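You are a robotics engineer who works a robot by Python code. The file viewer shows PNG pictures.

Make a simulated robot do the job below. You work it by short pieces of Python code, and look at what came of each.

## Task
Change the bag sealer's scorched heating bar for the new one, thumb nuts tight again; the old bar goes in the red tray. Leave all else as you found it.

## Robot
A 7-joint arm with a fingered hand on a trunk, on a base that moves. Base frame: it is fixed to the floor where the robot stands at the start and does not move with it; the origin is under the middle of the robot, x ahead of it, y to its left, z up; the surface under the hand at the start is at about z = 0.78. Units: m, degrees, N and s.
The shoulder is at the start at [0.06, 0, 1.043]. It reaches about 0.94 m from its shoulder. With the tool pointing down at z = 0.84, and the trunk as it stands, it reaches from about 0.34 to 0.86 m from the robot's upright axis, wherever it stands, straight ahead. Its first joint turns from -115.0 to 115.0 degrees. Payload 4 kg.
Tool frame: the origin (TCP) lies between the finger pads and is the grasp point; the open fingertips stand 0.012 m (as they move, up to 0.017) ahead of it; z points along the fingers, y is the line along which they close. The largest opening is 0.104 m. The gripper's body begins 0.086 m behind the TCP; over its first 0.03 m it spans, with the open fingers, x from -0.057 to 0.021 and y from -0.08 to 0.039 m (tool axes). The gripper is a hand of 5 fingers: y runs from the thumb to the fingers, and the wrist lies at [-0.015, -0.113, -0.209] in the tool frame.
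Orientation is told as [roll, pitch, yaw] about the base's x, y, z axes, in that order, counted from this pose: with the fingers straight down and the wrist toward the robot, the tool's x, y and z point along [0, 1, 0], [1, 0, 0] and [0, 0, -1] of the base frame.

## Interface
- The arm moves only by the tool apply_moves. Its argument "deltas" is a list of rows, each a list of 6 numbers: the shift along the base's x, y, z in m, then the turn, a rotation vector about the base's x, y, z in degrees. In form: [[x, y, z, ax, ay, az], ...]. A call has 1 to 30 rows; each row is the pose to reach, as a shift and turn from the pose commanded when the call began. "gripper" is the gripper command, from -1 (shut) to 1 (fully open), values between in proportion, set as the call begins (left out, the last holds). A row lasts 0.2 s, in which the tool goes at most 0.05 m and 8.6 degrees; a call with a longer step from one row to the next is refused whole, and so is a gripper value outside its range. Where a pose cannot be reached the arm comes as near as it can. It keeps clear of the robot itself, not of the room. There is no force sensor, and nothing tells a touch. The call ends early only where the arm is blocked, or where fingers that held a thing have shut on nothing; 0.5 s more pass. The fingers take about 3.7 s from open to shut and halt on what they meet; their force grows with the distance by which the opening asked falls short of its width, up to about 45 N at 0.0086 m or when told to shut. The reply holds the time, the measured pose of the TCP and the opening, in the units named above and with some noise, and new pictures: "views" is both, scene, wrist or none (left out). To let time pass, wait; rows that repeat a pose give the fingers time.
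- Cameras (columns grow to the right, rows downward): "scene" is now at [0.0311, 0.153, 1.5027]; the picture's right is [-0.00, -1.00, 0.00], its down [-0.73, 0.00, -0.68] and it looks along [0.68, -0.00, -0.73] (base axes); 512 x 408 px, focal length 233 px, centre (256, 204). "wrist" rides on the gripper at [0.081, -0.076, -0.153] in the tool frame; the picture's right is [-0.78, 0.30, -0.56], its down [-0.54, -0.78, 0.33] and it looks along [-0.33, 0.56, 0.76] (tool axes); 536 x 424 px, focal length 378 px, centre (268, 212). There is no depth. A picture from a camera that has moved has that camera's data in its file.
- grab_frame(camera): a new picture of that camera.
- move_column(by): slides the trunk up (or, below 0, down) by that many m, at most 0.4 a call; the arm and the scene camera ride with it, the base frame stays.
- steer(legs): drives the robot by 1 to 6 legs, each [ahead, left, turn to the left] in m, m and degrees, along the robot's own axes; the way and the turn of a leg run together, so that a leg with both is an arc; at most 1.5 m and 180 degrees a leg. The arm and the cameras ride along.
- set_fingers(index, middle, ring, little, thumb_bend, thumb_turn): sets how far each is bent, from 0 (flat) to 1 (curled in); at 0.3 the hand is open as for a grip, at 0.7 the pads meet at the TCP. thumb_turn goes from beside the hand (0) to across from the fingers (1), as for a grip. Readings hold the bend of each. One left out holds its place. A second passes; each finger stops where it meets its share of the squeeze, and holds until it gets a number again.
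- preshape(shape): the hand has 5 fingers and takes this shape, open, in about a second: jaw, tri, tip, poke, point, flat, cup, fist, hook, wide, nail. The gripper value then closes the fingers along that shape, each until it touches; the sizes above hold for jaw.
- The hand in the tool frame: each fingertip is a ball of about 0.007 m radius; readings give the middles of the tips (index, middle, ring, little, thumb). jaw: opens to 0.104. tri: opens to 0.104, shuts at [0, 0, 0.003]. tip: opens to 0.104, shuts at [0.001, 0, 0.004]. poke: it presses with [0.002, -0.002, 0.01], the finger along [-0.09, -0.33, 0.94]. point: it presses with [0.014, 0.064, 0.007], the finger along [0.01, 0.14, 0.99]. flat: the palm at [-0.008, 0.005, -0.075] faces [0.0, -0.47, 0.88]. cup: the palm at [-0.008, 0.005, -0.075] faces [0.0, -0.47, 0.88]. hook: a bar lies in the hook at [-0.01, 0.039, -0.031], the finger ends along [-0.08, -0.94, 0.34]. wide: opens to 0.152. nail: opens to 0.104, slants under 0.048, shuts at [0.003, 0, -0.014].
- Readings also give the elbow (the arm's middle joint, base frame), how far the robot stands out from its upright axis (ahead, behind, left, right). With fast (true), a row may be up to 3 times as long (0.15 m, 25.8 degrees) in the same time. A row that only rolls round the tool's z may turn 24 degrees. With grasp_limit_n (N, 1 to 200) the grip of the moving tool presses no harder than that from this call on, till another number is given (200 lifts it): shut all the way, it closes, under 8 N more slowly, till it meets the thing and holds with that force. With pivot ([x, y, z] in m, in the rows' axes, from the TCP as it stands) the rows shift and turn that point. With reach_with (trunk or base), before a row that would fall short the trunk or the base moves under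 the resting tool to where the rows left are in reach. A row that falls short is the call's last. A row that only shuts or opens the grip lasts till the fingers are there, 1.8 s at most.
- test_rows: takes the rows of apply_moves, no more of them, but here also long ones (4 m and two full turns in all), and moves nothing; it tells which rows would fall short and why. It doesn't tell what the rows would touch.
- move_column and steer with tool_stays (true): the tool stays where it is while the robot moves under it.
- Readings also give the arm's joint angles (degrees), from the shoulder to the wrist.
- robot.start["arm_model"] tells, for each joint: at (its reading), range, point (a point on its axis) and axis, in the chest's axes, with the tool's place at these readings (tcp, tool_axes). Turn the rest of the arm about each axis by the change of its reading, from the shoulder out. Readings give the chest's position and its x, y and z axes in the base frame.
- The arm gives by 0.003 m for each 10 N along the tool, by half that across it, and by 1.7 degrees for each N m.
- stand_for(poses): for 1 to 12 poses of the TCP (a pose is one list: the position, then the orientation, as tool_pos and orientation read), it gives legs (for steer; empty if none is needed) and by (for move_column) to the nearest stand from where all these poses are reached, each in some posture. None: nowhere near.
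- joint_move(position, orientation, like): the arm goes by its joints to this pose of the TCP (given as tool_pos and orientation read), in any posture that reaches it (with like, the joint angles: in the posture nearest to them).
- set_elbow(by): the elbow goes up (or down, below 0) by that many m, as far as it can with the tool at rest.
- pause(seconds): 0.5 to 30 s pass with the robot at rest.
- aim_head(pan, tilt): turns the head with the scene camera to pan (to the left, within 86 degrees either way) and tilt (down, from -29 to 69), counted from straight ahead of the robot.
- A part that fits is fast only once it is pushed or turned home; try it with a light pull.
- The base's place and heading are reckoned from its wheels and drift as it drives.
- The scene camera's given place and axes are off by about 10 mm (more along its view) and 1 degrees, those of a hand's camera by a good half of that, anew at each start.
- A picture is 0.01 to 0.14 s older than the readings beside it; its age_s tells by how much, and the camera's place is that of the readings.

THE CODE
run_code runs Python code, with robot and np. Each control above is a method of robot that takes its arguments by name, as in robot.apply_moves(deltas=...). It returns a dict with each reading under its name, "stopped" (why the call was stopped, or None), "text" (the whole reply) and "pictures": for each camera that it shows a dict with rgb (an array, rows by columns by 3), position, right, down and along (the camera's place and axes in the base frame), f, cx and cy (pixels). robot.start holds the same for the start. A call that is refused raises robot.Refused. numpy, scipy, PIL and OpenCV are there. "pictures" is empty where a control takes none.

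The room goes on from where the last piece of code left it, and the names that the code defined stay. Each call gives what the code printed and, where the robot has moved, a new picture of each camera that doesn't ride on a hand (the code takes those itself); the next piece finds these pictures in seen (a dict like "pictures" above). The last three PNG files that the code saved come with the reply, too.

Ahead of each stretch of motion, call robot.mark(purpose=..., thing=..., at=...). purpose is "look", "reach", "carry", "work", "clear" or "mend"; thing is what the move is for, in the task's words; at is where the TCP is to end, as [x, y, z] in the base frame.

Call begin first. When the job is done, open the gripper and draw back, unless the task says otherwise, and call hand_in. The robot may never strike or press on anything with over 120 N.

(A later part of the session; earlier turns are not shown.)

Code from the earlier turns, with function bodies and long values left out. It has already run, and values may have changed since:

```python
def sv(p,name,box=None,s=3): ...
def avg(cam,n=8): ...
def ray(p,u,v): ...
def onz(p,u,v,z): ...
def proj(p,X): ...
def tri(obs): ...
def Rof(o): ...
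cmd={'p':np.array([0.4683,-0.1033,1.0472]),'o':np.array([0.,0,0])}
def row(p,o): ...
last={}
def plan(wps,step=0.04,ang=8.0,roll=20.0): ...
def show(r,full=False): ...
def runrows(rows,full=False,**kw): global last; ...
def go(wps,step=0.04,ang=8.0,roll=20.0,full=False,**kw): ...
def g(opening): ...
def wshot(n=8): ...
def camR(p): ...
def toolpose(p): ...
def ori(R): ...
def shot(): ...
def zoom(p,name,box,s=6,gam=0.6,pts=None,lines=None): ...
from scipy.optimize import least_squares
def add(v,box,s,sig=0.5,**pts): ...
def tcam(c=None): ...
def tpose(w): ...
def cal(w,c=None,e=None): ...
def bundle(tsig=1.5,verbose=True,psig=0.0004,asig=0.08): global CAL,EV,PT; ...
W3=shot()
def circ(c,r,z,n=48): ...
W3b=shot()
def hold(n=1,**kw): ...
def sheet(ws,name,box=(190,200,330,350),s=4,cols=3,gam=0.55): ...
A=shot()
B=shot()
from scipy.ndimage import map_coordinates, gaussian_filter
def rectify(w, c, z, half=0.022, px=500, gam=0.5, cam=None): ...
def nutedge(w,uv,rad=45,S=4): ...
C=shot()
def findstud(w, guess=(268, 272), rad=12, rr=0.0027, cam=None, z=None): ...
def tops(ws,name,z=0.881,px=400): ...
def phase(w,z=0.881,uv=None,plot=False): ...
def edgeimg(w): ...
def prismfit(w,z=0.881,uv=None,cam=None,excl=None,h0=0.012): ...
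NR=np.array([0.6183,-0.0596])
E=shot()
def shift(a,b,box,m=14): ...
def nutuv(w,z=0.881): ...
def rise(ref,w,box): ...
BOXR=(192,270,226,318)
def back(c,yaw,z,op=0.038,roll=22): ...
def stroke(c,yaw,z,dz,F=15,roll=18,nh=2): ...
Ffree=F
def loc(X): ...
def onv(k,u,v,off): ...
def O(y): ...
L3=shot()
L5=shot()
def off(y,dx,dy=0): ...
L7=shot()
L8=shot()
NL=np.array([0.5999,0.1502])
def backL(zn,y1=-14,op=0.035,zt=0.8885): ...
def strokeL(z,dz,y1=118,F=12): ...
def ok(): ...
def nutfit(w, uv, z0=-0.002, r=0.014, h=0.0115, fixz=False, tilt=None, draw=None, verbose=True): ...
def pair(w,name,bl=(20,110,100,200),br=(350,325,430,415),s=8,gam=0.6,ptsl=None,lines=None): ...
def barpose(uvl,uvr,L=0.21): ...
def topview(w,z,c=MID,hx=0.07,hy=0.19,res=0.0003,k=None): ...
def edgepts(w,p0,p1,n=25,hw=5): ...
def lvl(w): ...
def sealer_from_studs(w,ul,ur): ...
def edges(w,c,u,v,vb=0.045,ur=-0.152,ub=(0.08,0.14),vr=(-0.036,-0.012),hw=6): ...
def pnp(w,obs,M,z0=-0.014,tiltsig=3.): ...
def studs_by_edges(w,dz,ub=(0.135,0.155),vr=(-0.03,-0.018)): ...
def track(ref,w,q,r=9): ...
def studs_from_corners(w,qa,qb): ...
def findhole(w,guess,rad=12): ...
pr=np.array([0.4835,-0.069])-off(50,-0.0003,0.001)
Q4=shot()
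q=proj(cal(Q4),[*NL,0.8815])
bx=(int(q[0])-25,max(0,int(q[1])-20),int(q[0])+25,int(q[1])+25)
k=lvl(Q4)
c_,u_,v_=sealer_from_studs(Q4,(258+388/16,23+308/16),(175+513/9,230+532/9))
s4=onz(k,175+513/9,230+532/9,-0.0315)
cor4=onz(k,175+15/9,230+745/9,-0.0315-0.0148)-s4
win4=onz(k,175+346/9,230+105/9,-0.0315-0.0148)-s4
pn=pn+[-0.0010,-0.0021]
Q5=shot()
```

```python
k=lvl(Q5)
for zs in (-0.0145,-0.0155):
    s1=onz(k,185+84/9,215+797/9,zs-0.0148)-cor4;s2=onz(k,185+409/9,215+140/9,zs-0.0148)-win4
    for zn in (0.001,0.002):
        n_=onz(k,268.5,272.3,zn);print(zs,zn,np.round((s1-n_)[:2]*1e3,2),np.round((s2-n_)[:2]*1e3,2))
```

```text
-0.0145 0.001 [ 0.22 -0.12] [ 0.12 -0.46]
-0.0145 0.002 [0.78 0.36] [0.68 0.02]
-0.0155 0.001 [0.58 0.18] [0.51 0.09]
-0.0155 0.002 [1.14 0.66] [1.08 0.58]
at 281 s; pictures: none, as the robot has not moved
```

```python
pn=pn+[0.0005,0.0003]
go([([*pn,0.895],85),([*pn,0.8885],85,0.0015)],full=True)
Q6=shot();c,R=nutfit(Q6,findhole(Q6,(268,270)));print(rise(C,Q6,BOXR))
sheet([Q5,Q6,Ffree],'a.png',box=(185,215,315,335),s=4,cols=3,gam=0.5)
```

```text
t 282.8 pos [0.6166, -0.0608, 0.8887] ori [0.1, 0.1, 84.9] open 0.0181  
  bend [0.63, 0.63, 1.0, 1.0, 0.62, 1.0] tips [[0.0083, 0.0159, 0.0045], [-0.0084, 0.016, 0.0043], [-0.025, -0.004, -0.0656], [-0.0368, -0.0057, -0.0708], [0.0015, -0.0189, 0.004]] 
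  joints [14.1, 52.1, -6.0, 65.2, 41.9, 77.1, -118.1] elbow [0.3286, -0.0665, 1.2578] chest [0.0007, 0.0001, 1.0431]
ptc [ 0.0808 -0.0751 -0.1526] ori [ 0.0671  0.0627 84.8589] base [0.0015, 0.0023, -0.1]
nut top [-1.5  1.1 -0.5] tilt [1.1 1.1] bottom [-1.3  0.9 11.9] uv [268.3575 271.8268] score [np.float64(-0.468), np.float64(-0.467), np.float64(-0.467)]
{'rise': 7.88, 'side': -1.79, 'bg': array([-9.5,  3.5]), 'q': 0.989, 'uv': array([268.3945, 271.9376]), 'ph': np.float64(8.7)}
at 283 s; pictures: scene, a.png
```

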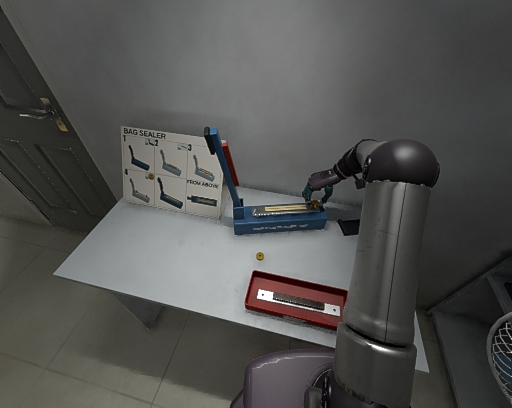

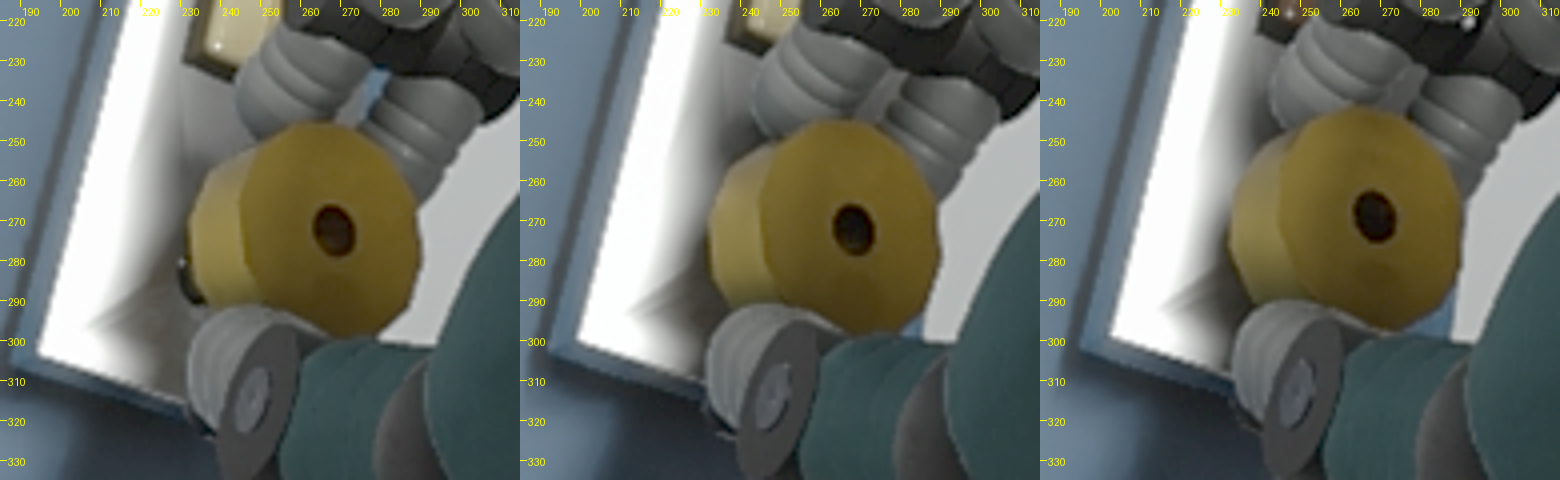

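```python
robot.mark(purpose='work',thing='right thumb nut',at=[*NR,0.8825])
go([([*pn,0.8828],85,0.002)])
Q7=shot();print(rise(C,Q7,BOXR))
cc_=(pn+NR)/2
go([([*cc_,0.8826],77),([*cc_,0.8826],4),([*NR,0.8822],-4),([*NR,0.8822],-85)],roll=15,full=True)
Q8=shot();c,R=nutfit(Q8,findhole(Q8,(268,270)))
BOXD=(205,222,236,262)
print(rise(W3b,Q8,BOXD))
sheet([Q7,Q8,W3b],'a.png',box=(185,215,315,335),s=4,cols=3,gam=0.5)
```

```text
t 283.9 pos [0.6172, -0.0595, 0.8839] ori [0.1, 0.1, 84.9] open 0.0187  
ptc [ 0.0815 -0.0752 -0.1522] ori [ 0.1352  0.0027 84.7991] base [0.0015, 0.0023, -0.1]
{'rise': 4.38, 'side': -0.95, 'bg': array([-5.25,  3.25]), 'q': 0.994, 'uv': array([268.711 , 272.2758]), 'ph': np.float64(12.1)}
t 287.0 pos [0.6173, -0.0586, 0.8815] ori [0.2, -0.4, -85.1] open 0.0182  
  bend [0.63, 0.63, 1.0, 1.0, 0.61, 1.0] tips [[0.0083, 0.0159, 0.0045], [-0.0083, 0.0151, 0.0037], [-0.025, -0.004, -0.0656], [-0.0368, -0.0057, -0.0708], [-0.0001, -0.0188, 0.0031]] 
  joints [-45.6, 77.4, -83.2, 80.2, 44.6, 63.9, 60.5] elbow [0.2988, 0.2432, 1.1216] chest [0.0019, 0.0008, 1.0433]
ptc [ 0.0827 -0.0745 -0.1546] ori [  0.2818  -0.435  -85.1056] base [0.0015, 0.0022, -0.1]
nut top [-0.3  0.5 -2.8] tilt [ 1.4 -0.8] bottom [-0.5  0.2  9.7] uv [268.5886 270.7931] score [np.float64(-0.444), np.float64(-0.444), np.float64(-0.444)]
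{'rise': 2.12, 'side': 1.6, 'bg': array([ 2.  , -1.25]), 'q': 0.963, 'uv': array([268.5068, 270.8416]), 'ph': np.float64(24.1)}
at 287 s; pictures: scene, a.png
```

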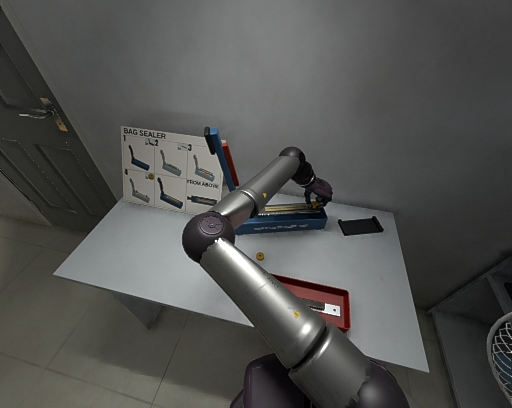

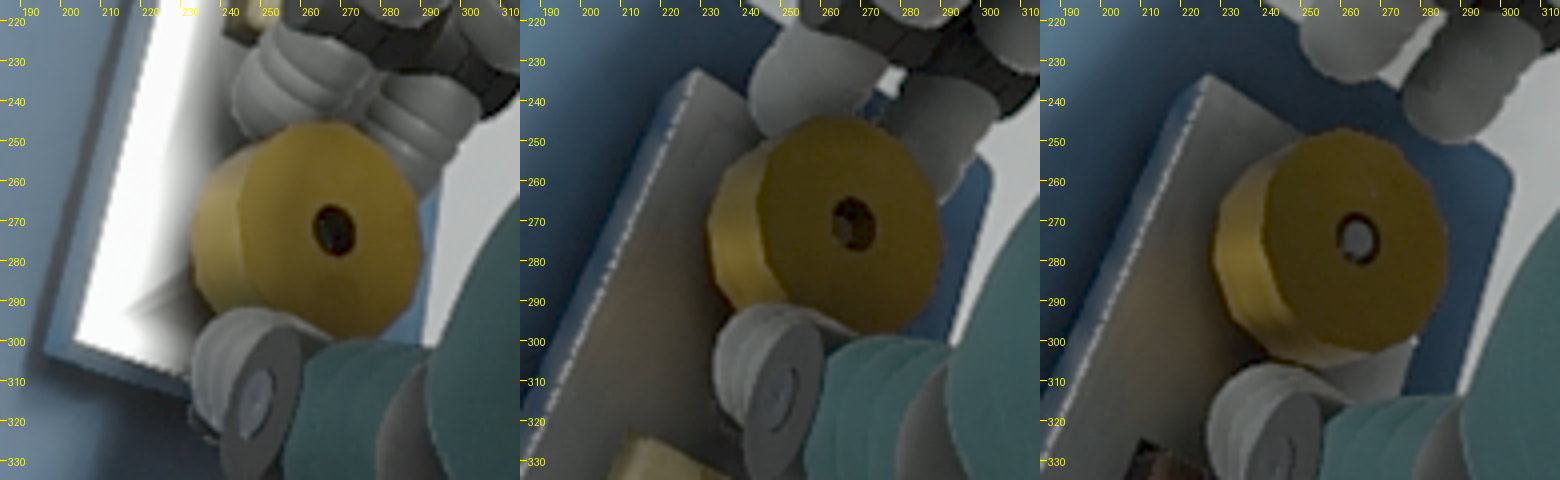

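```python
def cw(c,z,yaw=-85,F=12,nh=3):
    y0=cmd['o'][2]
    return runrows(plan([([*c,z],y0)]*nh+[([*c,z],yaw)],roll=19),gripper=-1,grasp_limit_n=F)
n=1;Fs=[]
for i in range(4):
    zz=max(0.8802,0.8826-0.00045*n)
    back(NR,85,0.885);cw(NR,zz);n+=1
    F=shot();Fs.append(F);print(n,rise(W3b,F,BOXD))
    if not ok(): break
sheet(Fs,'a.png',box=(200,220,310,340),s=3.5,cols=4,gam=0.5)
```

```text
t 290.4 pos [0.6181, -0.0594, 0.8841] ori [0.0, 0.1, 84.9] open 0.039  
t 293.4 pos [0.6184, -0.0605, 0.8818] ori [0.2, 0.0, -85.3] open 0.0186  
ptc [ 0.0808 -0.0777 -0.1514] ori [  0.3704  -0.0406 -85.3788] base [0.0014, 0.0022, -0.1]
2 {'rise': 2.73, 'side': 2.57, 'bg': array([ 1.75, -1.5 ]), 'q': 0.974, 'uv': array([268.6292, 269.4024]), 'ph': np.float64(14.5)}
   thumb [-0.0016, -0.0189, 0.0029] err [ 0.1 -0.9 -0.4]
t 296.7 pos [0.6177, -0.0596, 0.8864] ori [-0.2, -0.1, 85.1] open 0.0372  
t 299.6 pos [0.6183, -0.0597, 0.882] ori [0.2, -0.7, -85.3] open 0.0183  
ptc [ 0.0797 -0.0766 -0.153 ] ori [  0.2371  -0.7071 -85.3602] base [0.0014, 0.0022, -0.1]
3 {'rise': 2.57, 'side': 2.75, 'bg': array([ 2.  , -0.75]), 'q': 0.951, 'uv': array([268.6001, 270.0432]), 'ph': np.float64(19.4)}
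   thumb [-0.0003, -0.0195, 0.0027] err [ 0.  -0.1  0.3]
t 303.0 pos [0.6164, -0.0583, 0.8863] ori [-0.2, -0.1, 85.1] open 0.037  
t 305.9 pos [0.6193, -0.0586, 0.8809] ori [0.2, 0.0, -85.1] open 0.0181  
ptc [ 0.0794 -0.0765 -0.1521] ori [  0.2866  -0.0989 -85.0985] base [0.0015, 0.0023, -0.1]
4 {'rise': 1.98, 'side': 2.69, 'bg': array([ 3.75, -4.  ]), 'q': 0.966, 'uv': array([269.7242, 267.1193]), 'ph': np.float64(11.0)}
   thumb [-0.0002, -0.0162, 0.0028] err [ 1.   1.  -0.4]
t 309.5 pos [0.6172, -0.0593, 0.8851] ori [0.0, 0.2, 85.0] open 0.0381  
t 312.4 pos [0.6178, -0.0609, 0.881] ori [0.2, -0.2, -85.3] open 0.0168  
ptc [ 0.0813 -0.0772 -0.153 ] ori [  0.3567  -0.1382 -85.3435] base [0.0014, 0.0022, -0.1]
5 {'rise': 1.82, 'side': 2.52, 'bg': array([ 1.5, -1. ]), 'q': 0.947, 'uv': array([267.3544, 270.3646]), 'ph': np.float64(26.3)}
   thumb [-0.0003, -0.0184, 0.0027] err [-0.5 -1.3  0.2]
at 312 s; pictures: scene, a.png
```

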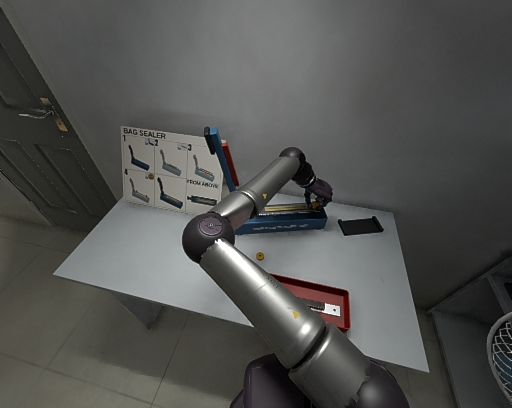

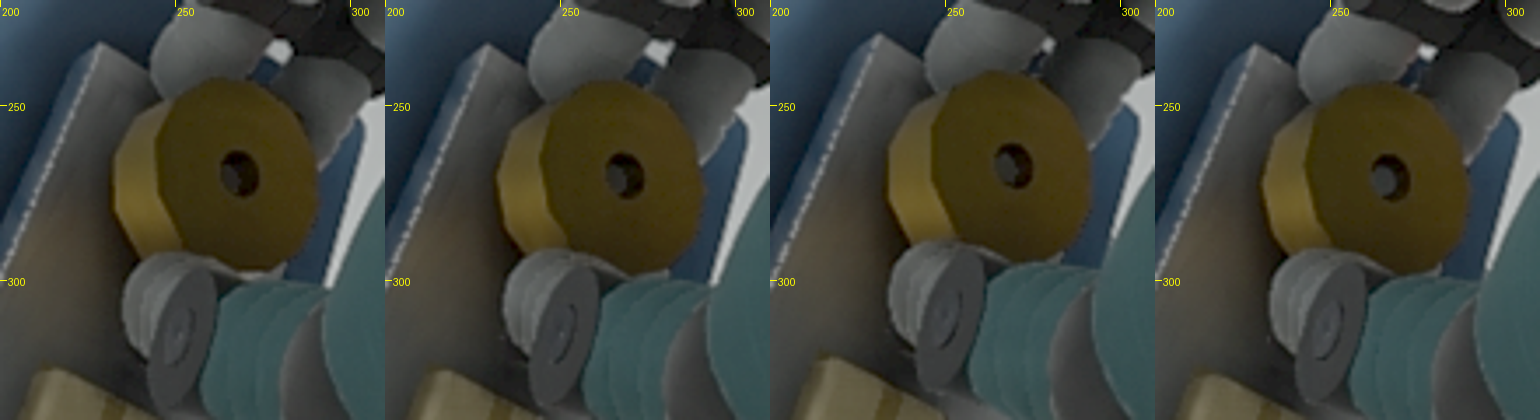

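```python
Fs=[]
for i in range(3):
    zz=max(0.8798,0.8826-0.00045*n)
    back(NR,85,0.8845);cw(NR,zz,F=14);n+=1
    F=shot();Fs.append(F);print(n,rise(W3b,F,BOXD))
    if not ok(): break
sheet(Fs+[W3b],'a.png',box=(228,238,298,308),s=9,cols=2,gam=0.5)
```

```text
t 315.9 pos [0.6192, -0.0609, 0.8852] ori [0.0, -0.1, 84.7] open 0.0369  
t 319.0 pos [0.6161, -0.0565, 0.8791] ori [0.1, -0.1, -84.9] open 0.0187  
ptc [ 0.0825 -0.0752 -0.1539] ori [  0.1845  -0.2104 -85.0301] base [0.0014, 0.0023, -0.1]
6 {'rise': 1.37, 'side': 2.56, 'bg': array([ 3.25, -5.  ]), 'q': 0.961, 'uv': array([268.5706, 266.5186]), 'ph': np.float64(13.3)}
   thumb [-0.0007, -0.0173, 0.0029] err [-2.2  3.1 -1.3]
t 322.5 pos [0.6193, -0.0594, 0.8855] ori [0.0, 0.0, 85.0] open 0.0383  
t 325.5 pos [0.6175, -0.0597, 0.8787] ori [0.5, -0.2, -85.2] open 0.0192  
ptc [ 0.0813 -0.0772 -0.1535] ori [  0.51    -0.1508 -85.3824] base [0.0014, 0.0023, -0.1]
7 {'rise': 1.2, 'side': 2.37, 'bg': array([ 4.5 , -1.75]), 'q': 0.929, 'uv': array([269.727 , 270.0253]), 'ph': np.float64(11.7)}
   thumb [0.0, -0.0181, 0.0029] err [-0.8 -0.1 -1.2]
t 328.9 pos [0.6192, -0.06, 0.8863] ori [-0.2, 0.1, 84.9] open 0.0389  
t 331.8 pos [0.6168, -0.0609, 0.8796] ori [0.3, -0.2, -85.0] open 0.0169  
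ptc [ 0.0814 -0.0779 -0.152 ] ori [  0.1934  -0.2154 -84.9905] base [0.0014, 0.0023, -0.1]
8 {'rise': 0.52, 'side': 1.96, 'bg': array([ 2.5 , -1.25]), 'q': 0.934, 'uv': array([267.1066, 271.2089]), 'ph': np.float64(26.7)}
   thumb [-0.0008, -0.0181, 0.0028] err [-1.5 -1.3 -0.2]
at 332 s; pictures: scene, a.png
```

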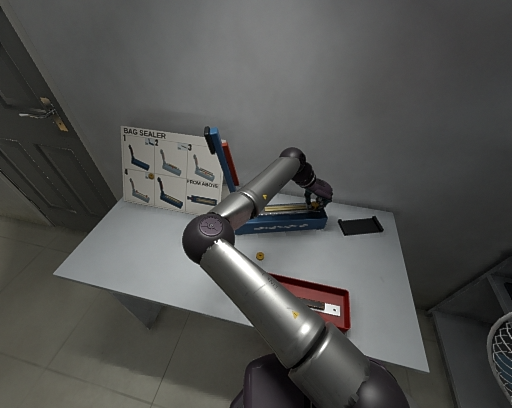

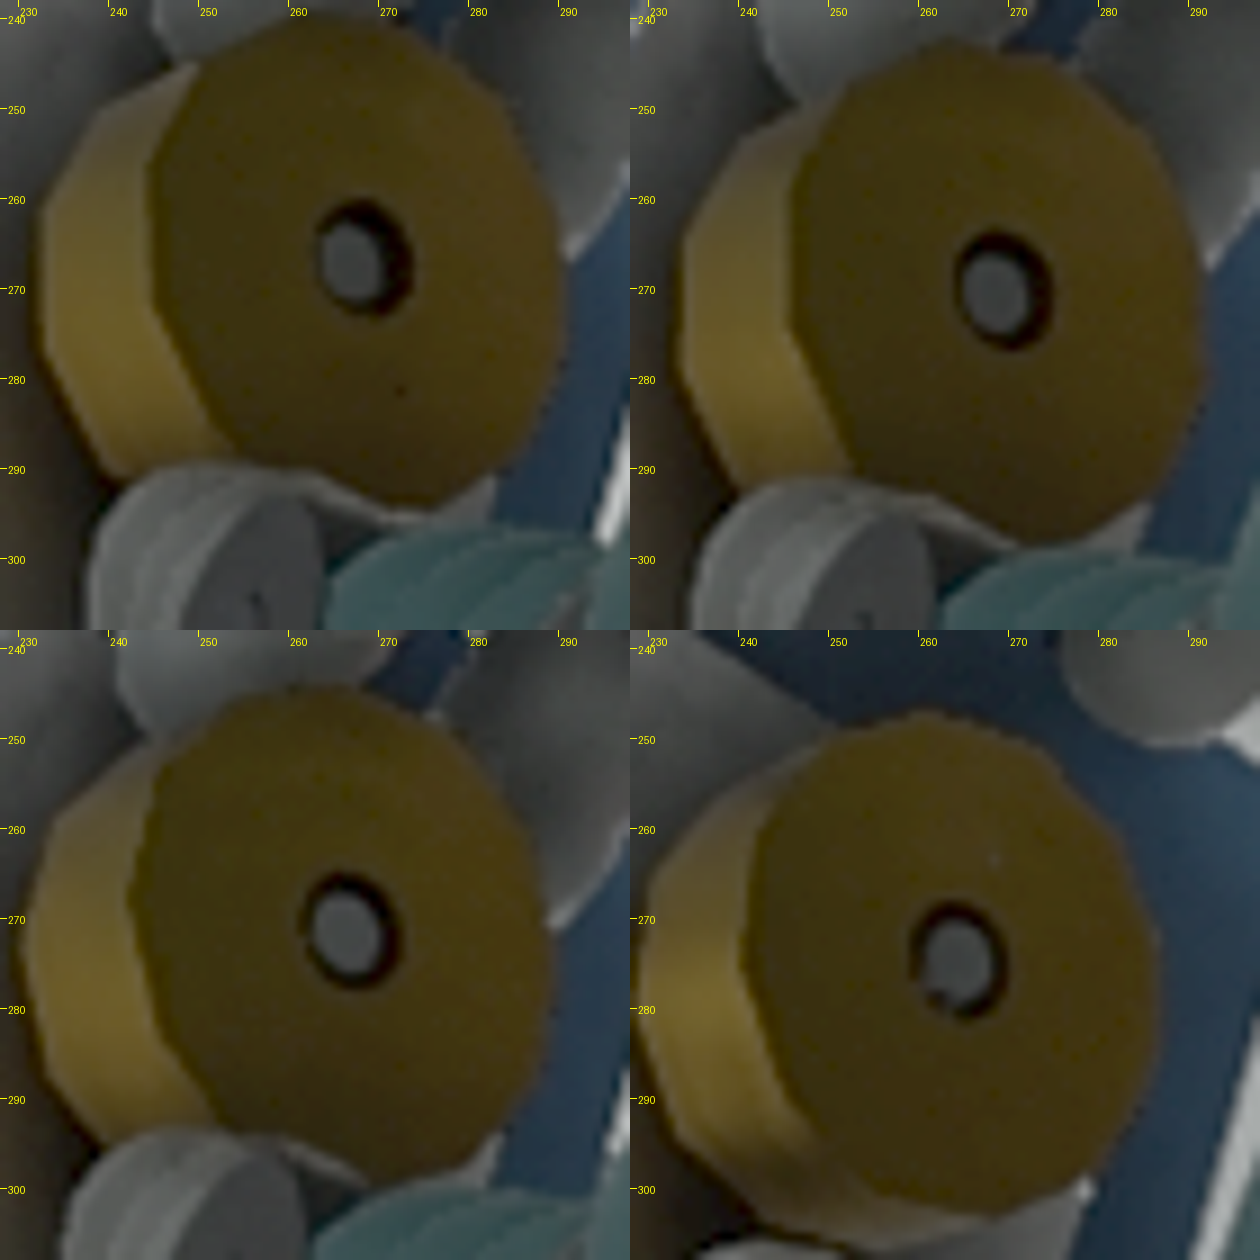

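```python
def state(tag=''):
    w=wshot();w['tp']=np.array(last['tool_pos']);w['cp']=cmd['p'].copy();f,_=prismfit(w);t,R=tpose(w);tp=np.array(last['fingertips'])
    w['ph']=f['ph'];print(tag,'yaw',cmd['o'][2],'lag',round(ori(R)[2]-cmd['o'][2],2),'phase',f['ph'],[float(a[1]) for a in f['alt']],'tips x',np.round(tp[[0,1,4],0]*1e3,1),'err',np.round((t-cmd['p'])*1e3,1));return w
back(NR,85,0.8845)
go([([*NR,0.8798],85)]*4+[([*NR,0.8798],0)],roll=15,gripper=-1,grasp_limit_n=35)
Ts=[state()]
for y in (-18,-36,-54,-72,-88):
    dy=y-cmd['o'][2]
    go([([*NR,0.8798],y)],roll=9);w=state();Ts.append(w)
    slip=((w['ph']-Ts[-2]['ph']-dy)+8)%30-8;print('  slip',round(slip,1))
    if slip>8 or abs(last['fingertips'][4][0])>0.004: break
sheet(Ts,'a.png',box=(218,228,308,328),s=5,cols=3,gam=0.5)
```

```text
t 335.1 pos [0.6183, -0.0605, 0.885] ori [0.2, 0.1, 84.8] open 0.0385  
t 337.7 pos [0.6176, -0.0601, 0.8798] ori [-0.1, -0.1, -0.3] open 0.0151  
 yaw 0.0 lag -0.37 phase 9.5 [9.5, 9.5, 5.3] tips x [ 5.3 -6.2 -2. ] err [-0.5  0.5  0.9]
t 338.7 pos [0.6165, -0.0626, 0.8797] ori [0.1, -0.1, -18.2] open 0.0136  
 yaw -18.0 lag -0.19 phase 22.9 [22.9, 20.1, 16.8] tips x [10.8 -2.8 -2.1] err [-1.6 -0.3 -0.3]
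  slip 1.4
t 339.7 pos [0.6148, -0.0621, 0.8801] ori [0.0, 0.0, -36.5] open 0.0135  
 yaw -36.0 lag -0.54 phase 3.8 [3.8, 3.8, 3.8] tips x [ 11.8 -10.7  -0.1] err [-3.2 -2.  -0.1]
  slip -1.1
t 340.7 pos [0.614, -0.0611, 0.8804] ori [-0.1, -0.2, -54.4] open 0.0129  
 yaw -54.0 lag -0.49 phase 25.6 [25.6, 25.6, 11.6] tips x [10.2 -9.4 -2.1] err [-4.5 -0.4 -0.3]
  slip 9.8
at 341 s; pictures: scene, a.png
```

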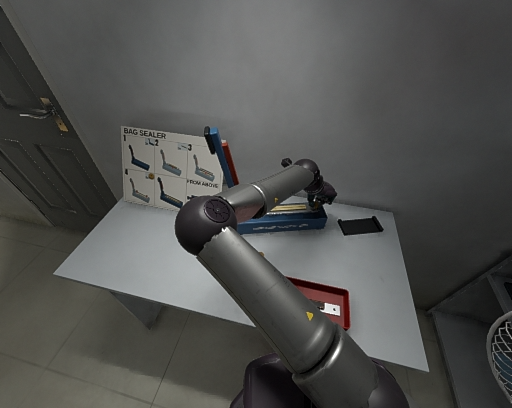

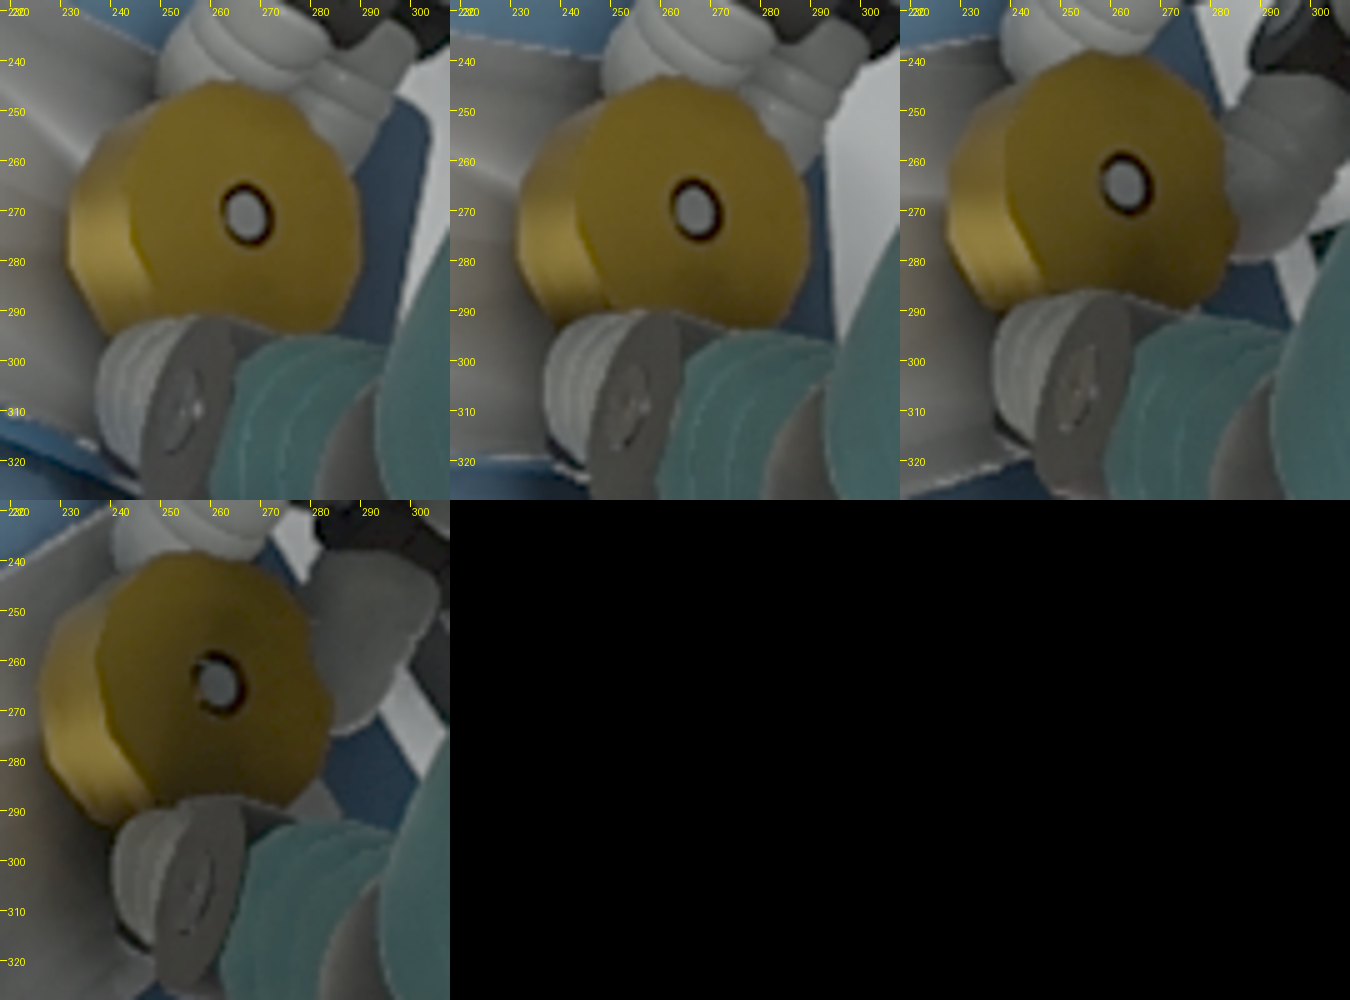

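```python
back(NR,30,0.8825)
Ts=[state('open')]
go([([*NR,0.8795],30)]*5,gripper=-1,grasp_limit_n=25)
Ts.append(state('grip'))
for y in (12,-6,-24,-42,-60):
    dy=y-cmd['o'][2]
    go([([*NR,0.8795],y)],roll=9);w=state();Ts.append(w)
    slip=((w['ph']-Ts[-2]['ph']-dy)+8)%30-8;print('  slip',round(slip,1))
    if slip>8 or abs(last['fingertips'][4][0])>0.004: break
sheet(Ts,'a.png',box=(218,228,308,328),s=5,cols=3,gam=0.5)
```

```text
t 343.3 pos [0.6174, -0.0597, 0.8835] ori [0.0, 0.0, 29.9] open 0.0375  
open yaw 30.0 lag -0.1 phase 16.9 [16.9, 15.6, 0.8] tips x [ 8.  -8.9  0.4] err [-0.4  0.3  1. ]
t 344.8 pos [0.6193, -0.0593, 0.8803] ori [0.1, -0.1, 29.9] open 0.0157  
grip yaw 30.0 lag -0.13 phase 15.8 [15.8, 15.8, 2.6] tips x [ 9.1 -8.9 -1.1] err [-0.2  0.2  0.6]
t 345.8 pos [0.6195, -0.06, 0.8797] ori [0.3, 0.0, 11.9] open 0.0155  
 yaw 12.0 lag -0.14 phase 3.4 [3.4, 3.5, 13.1] tips x [ 9.1 -8.8 -1.1] err [-0.8  0.3 -0.7]
  slip 5.6
t 346.8 pos [0.6189, -0.0602, 0.88] ori [0.1, 0.0, -6.0] open 0.0138  
 yaw -6.0 lag -0.3 phase 15.2 [15.2, 15.2, 24.9] tips x [10.8 -8.8 -0.6] err [0.2 0.4 0.5]
  slip -0.2
t 347.8 pos [0.6182, -0.0594, 0.8794] ori [-0.2, -0.1, -24.0] open 0.0136  
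 yaw -24.0 lag -0.09 phase 20.9 [20.9, 20.9, 20.9] tips x [ 12.2 -10.5   0. ] err [0.4 0.  0.1]
  slip -6.3
t 348.6 pos [0.6185, -0.0595, 0.8794] ori [0.2, -0.1, -41.9] open 0.015  
 yaw -42.0 lag -0.05 phase 21.0 [21.0, 21.6, 21.6] tips x [  7.3 -10.    3.3] err [ 0.   0.6 -0.4]
  slip 18.1
at 349 s; pictures: scene, a.png
```

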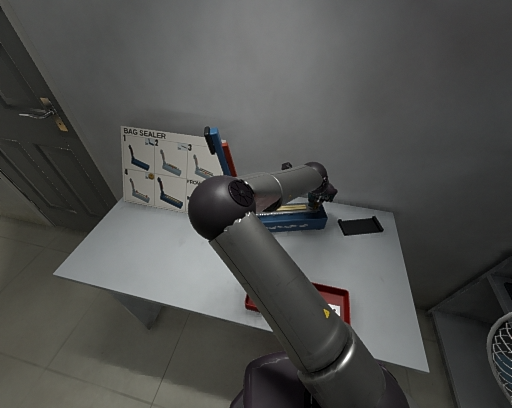

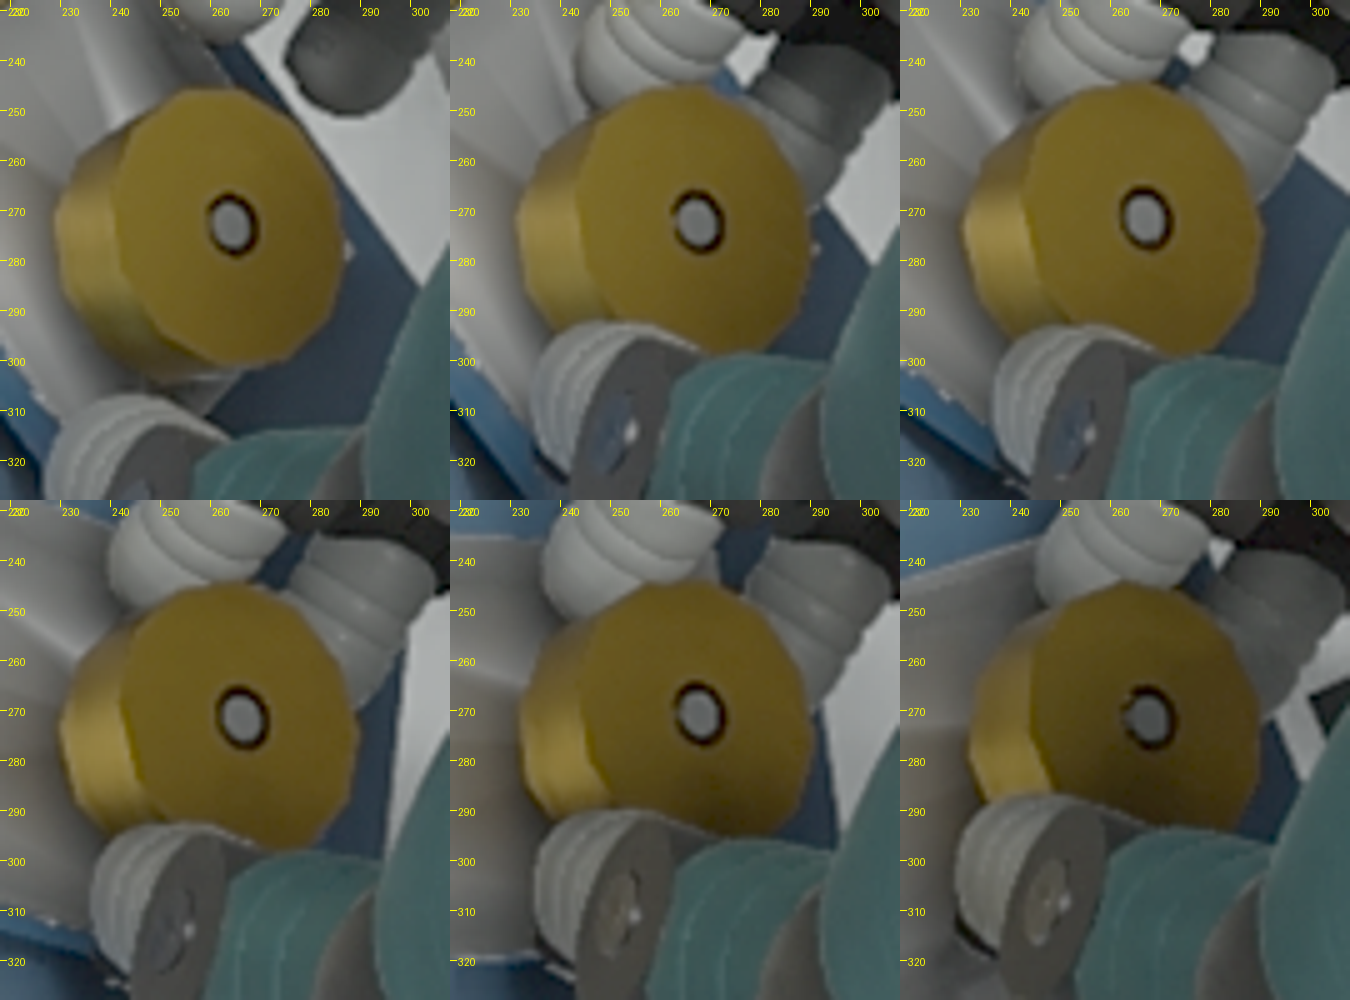

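```python
def steps(c,z,ys,tilt=0):
    for y in ys:
        dy=y-cmd['o'][2]
        go([([*c,z],[0,tilt,y])],roll=8,ang=8.5);w=state();Ts.append(w)
        slip=((w['ph']-Ts[-2]['ph']-dy)+8)%30-8;print('  slip',round(slip,1));tp=np.array(last['fingertips'])
        tw=(tp[0,0]+tp[1,0])/2-tp[4,0]
        if (slip>8 and tw>0.003) or abs(tw)>0.008: return True
    return False
Ts=Ts[-1:]
print(steps(NR,0.8795,(-57,-72,-87)))
sheet(Ts+[A,B],'a.png',box=(218,228,308,328),s=5,cols=3,gam=0.5)
```

```text
t 349.6 pos [0.6191, -0.0592, 0.8794] ori [0.1, -0.4, -57.1] open 0.0136  
 yaw -57.0 lag -0.08 phase 22.6 [22.6, 22.6, 19.1] tips x [12.  -9.  -2.3] err [ 0.4  0.7 -0.2]
  slip 16.6
True
at 350 s; pictures: scene, a.png
```

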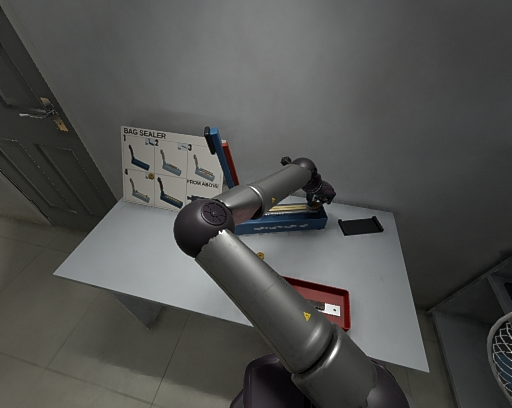

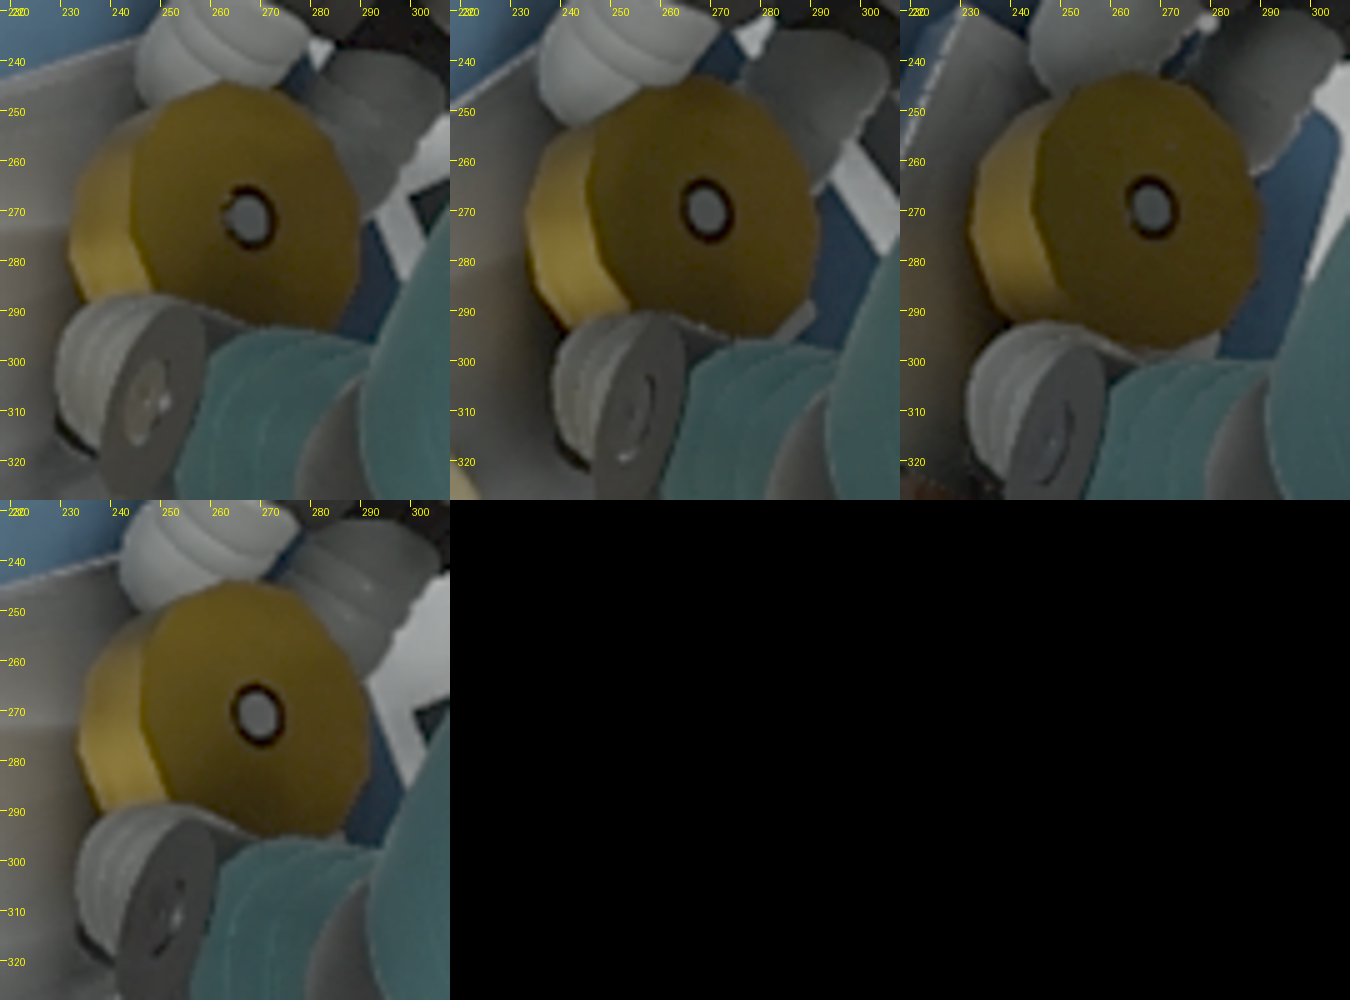

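```python
Ts=Ts[-1:]
steps(NR,0.8795,(-67,));show(last,True)
steps(NR,0.8795,(-77,));show(last,True)
sheet(Ts,'a.png',box=(218,228,308,328),s=5,cols=3,gam=0.5)
```

```text
t 350.6 pos [0.6194, -0.0595, 0.88] ori [0.2, -0.2, -67.0] open 0.0139  
 yaw -67.0 lag -0.09 phase 6.7 [6.7, 6.7, 28.9] tips x [  8.2 -11.    1.7] err [ 1.6  1.5 -0.5]
  slip -5.9
t 350.6 pos [0.6194, -0.0595, 0.88] ori [0.2, -0.2, -67.0] open 0.0139  
  bend [0.65, 0.65, 1.0, 1.0, 0.62, 1.0] tips [[0.0082, 0.0133, 0.0047], [-0.011, 0.0143, 0.0046], [-0.0248, -0.0037, -0.0664], [-0.0373, -0.0061, -0.0698], [0.0017, -0.0172, 0.0031]] 
  joints [-47.9, 72.6, -79.5, 88.4, 49.2, 49.3, 39.9] elbow [0.2844, 0.2456, 1.1451] chest [0.002, 0.0015, 1.0428]
t 351.6 pos [0.6176, -0.0593, 0.8797] ori [-0.1, -0.5, -77.1] open 0.013  
 yaw -77.0 lag -0.14 phase 18.4 [18.4, 18.4, 21.5] tips x [10.1 -9.4  2. ] err [0.2 0.9 1.3]
  slip 21.7
t 351.6 pos [0.6176, -0.0593, 0.8797] ori [-0.1, -0.5, -77.1] open 0.013  
  bend [0.65, 0.64, 1.0, 1.0, 0.62, 1.0] tips [[0.0101, 0.0138, 0.0043], [-0.0094, 0.015, 0.0037], [-0.0248, -0.0037, -0.0664], [-0.0373, -0.0061, -0.0698], [0.002, -0.0162, 0.0022]] 
  joints [-47.1, 76.2, -82.2, 84.0, 46.7, 57.6, 51.9] elbow [0.2935, 0.2472, 1.1251] chest [0.0018, 0.0015, 1.0428]
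at 352 s; pictures: scene, a.png
```

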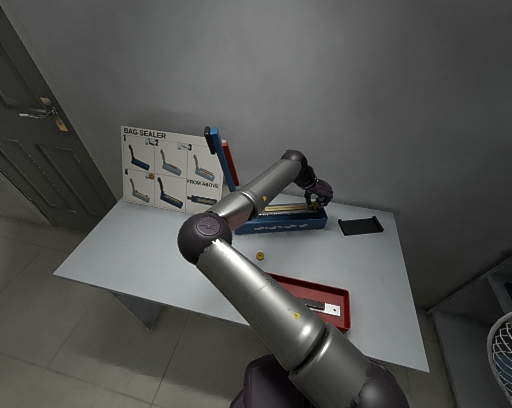

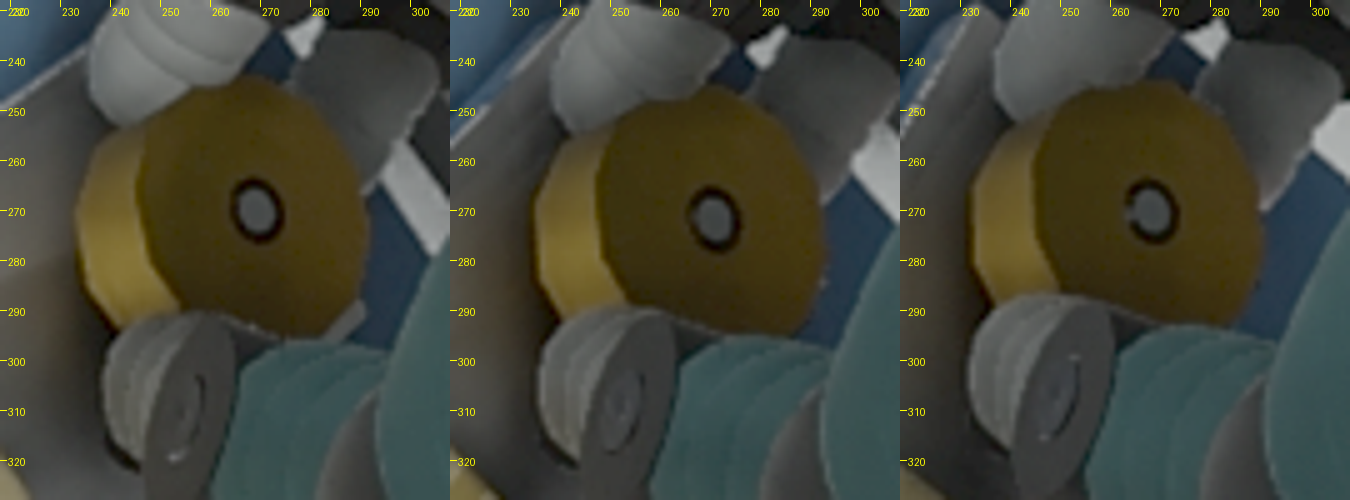

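```python
def protr(w,z=0.8815):
    k=cal(w);uv=findstud(w);c=onz(k,*uv,z);x0,y0=int(uv[0])-9,int(uv[1])-10
    Y=(w['rgb'][y0:y0+21,x0:x0+19].astype(float)@[.299,.587,.114]);S=5
    uu,vv=np.meshgrid(x0+(np.arange(19*S)+.5)/S,y0+(np.arange(21*S)+.5)/S)
    d=k['along']+k['right']*((uu-268)/k['f'])[...,None]+k['down']*((vv-212)/k['f'])[...,None]
    P=(k['position']+d*((z-k['position'][2])/d[...,2])[...,None]-c)[...,:2]*1e3
    e=c-k['position'];sl=np.linalg.norm(e[:2])/-e[2];e=e[:2]/np.linalg.norm(e[:2]);P=np.stack([P@e,P@[-e[1],e[0]]],-1)
    def disc(cx,cy,r,sg):
        m=1/(1+np.exp(np.clip((np.hypot(P[...,0]-cx,P[...,1]-cy)-r)/0.06,-30,30)));a=gaussian_filter(m,abs(sg)*S);return [q.reshape(21,S,19,S).mean((1,3)).ravel() for q in (a,a-gaussian_filter(a,1.2*S))]
    def res(x):
        h,s=disc(x[0],x[1],x[2],x[6]),disc(x[3],x[4],x[5],x[6])
        M=np.c_[np.ones(399),np.tile(np.arange(19),21),np.repeat(np.arange(21),19),h[0]+x[7]*h[1],s[0]+x[7]*s[1]];return M@np.linalg.lstsq(M,Y.ravel(),rcond=None)[0]-Y.ravel()
    x=least_squares(res,[0,0,3.1,0,0,2.1,.5,.5],loss='soft_l1',f_scale=2).x
    return round((x[3]-x[0])/sl,2),round(x[4]-x[1],2),round(x[2],2),round(x[5],2)
for nm,w in dict(W3=W3,W3b=W3b,A=A,B=B,C=C,E=E,L3=L3,L5=L5,L7=L7,L8=L8,F7=Fs[1],F8=Fs[2],T0=Ts[0],T1=Ts[1],T2=Ts[2]).items(): print(nm,round(ori(tpose(w)[1])[2]),[float(a) for a in protr(w)])
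```

```text
W3 -85 [-0.03, 0.0, 3.31, 2.02]
W3b -85 [-0.16, -0.08, 3.31, 2.08]
A -85 [-0.15, -0.0, 3.26, 2.06]
B -40 [-0.06, -0.0, 3.29, 2.09]
C 85 [-0.57, -0.03, 3.21, 2.13]
E 85 [-1.05, 0.04, 3.25, 2.14]
L3 -14 [0.02, -0.03, 3.26, 2.14]
L5 -10 [-0.36, 0.0, 3.3, 2.11]
L7 28 [-0.38, -0.04, 3.27, 2.16]
L8 83 [-0.57, -0.03, 3.25, 2.15]
F7 -85 [-1.06, -0.04, 3.34, 2.08]
F8 -85 [-0.7, -0.01, 3.31, 2.09]
T0 -57 [-0.16, 0.03, 3.33, 2.06]
T1 -67 [-0.19, 0.05, 3.34, 2.04]
T2 -77 [-0.19, 0.08, 3.32, 2.11]
at 352 s; pictures: none, as the robot has not moved
```

```python
back(NR,35,0.883)
Ts=[state('open')]
go([([*NR,0.8795],35)]*5,gripper=-1,grasp_limit_n=20)
Ts.append(state('grip'))
print(steps(NR,0.8795,(17,-1,-19,-37,-55)))
for w in Ts: print(protr(w))
sheet(Ts,'a.png',box=(218,228,308,328),s=5,cols=3,gam=0.5)
```

```text
t 354.6 pos [0.6189, -0.0582, 0.8844] ori [0.1, 0.0, 35.0] open 0.0391  
open yaw 35.0 lag -0.18 phase 17.8 [17.8, 18.1, 20.4] tips x [ 9.  -9.7 -0.3] err [-0.5  1.1  0.9]
t 356.2 pos [0.6174, -0.0586, 0.8792] ori [0.1, 0.0, 34.8] open 0.0198  
grip yaw 35.0 lag -0.24 phase 20.9 [20.9, 20.7, 8.7] tips x [  8.1 -10.2   1. ] err [-0.6  2.  -0.1]
t 357.4 pos [0.6185, -0.0576, 0.8792] ori [-0.1, 0.3, 16.8] open 0.0178  
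 yaw 17.0 lag -0.2 phase 8.4 [8.4, 5.9, 16.4] tips x [ 8.4 -8.9 -0.2] err [-0.9  1.9  1.1]
  slip 5.5
t 358.6 pos [0.6195, -0.0574, 0.8801] ori [0.0, 0.1, -1.2] open 0.0172  
 yaw -1.0 lag -0.14 phase 16.6 [16.6, 17.6, 1.7] tips x [ 8.4 -8.6 -0.2] err [-0.1  3.4  0.5]
  slip -3.8
t 359.7 pos [0.6196, -0.0572, 0.88] ori [0.1, -0.1, -18.8] open 0.0176  
 yaw -19.0 lag 0.23 phase 2.0 [2.0, 1.8, 20.7] tips x [ 8.2 -9.2  0.1] err [ 0.3  2.7 -0.9]
  slip 3.4
t 360.8 pos [0.62, -0.0576, 0.8792] ori [-0.1, -0.4, -36.9] open 0.0174  
 yaw -37.0 lag 0.13 phase 22.1 [22.1, 14.6, 24.0] tips x [ 8.9 -9.2  0.1] err [0.1 2.  0.7]
  slip 8.1
t 361.9 pos [0.6212, -0.0575, 0.8786] ori [0.1, -0.3, -54.7] open 0.0172  
 yaw -55.0 lag 0.24 phase 5.5 [5.5, 29.5, 2.7] tips x [ 8.9 -9.5 -1.5] err [ 2.2  1.5 -0.7]
  slip 1.4
False
(np.float64(-0.01), np.float64(-0.01), np.float64(3.26), np.float64(2.14))
(np.float64(-0.05), np.float64(0.03), np.float64(3.27), np.float64(2.11))
(np.float64(-0.21), np.float64(-0.0), np.float64(3.24), np.float64(2.18))
(np.float64(0.06), np.float64(-0.04), np.float64(3.28), np.float64(2.13))
(np.float64(0.05), np.float64(0.06), np.float64(3.24), np.float64(2.08))
(np.float64(-0.0), np.float64(-0.0), np.float64(2.67), np.float64(2.67))
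(np.float64(-0.03), np.float64(0.08), np.float64(3.29), np.float64(2.03))
at 362 s; pictures: scene, a.png
```

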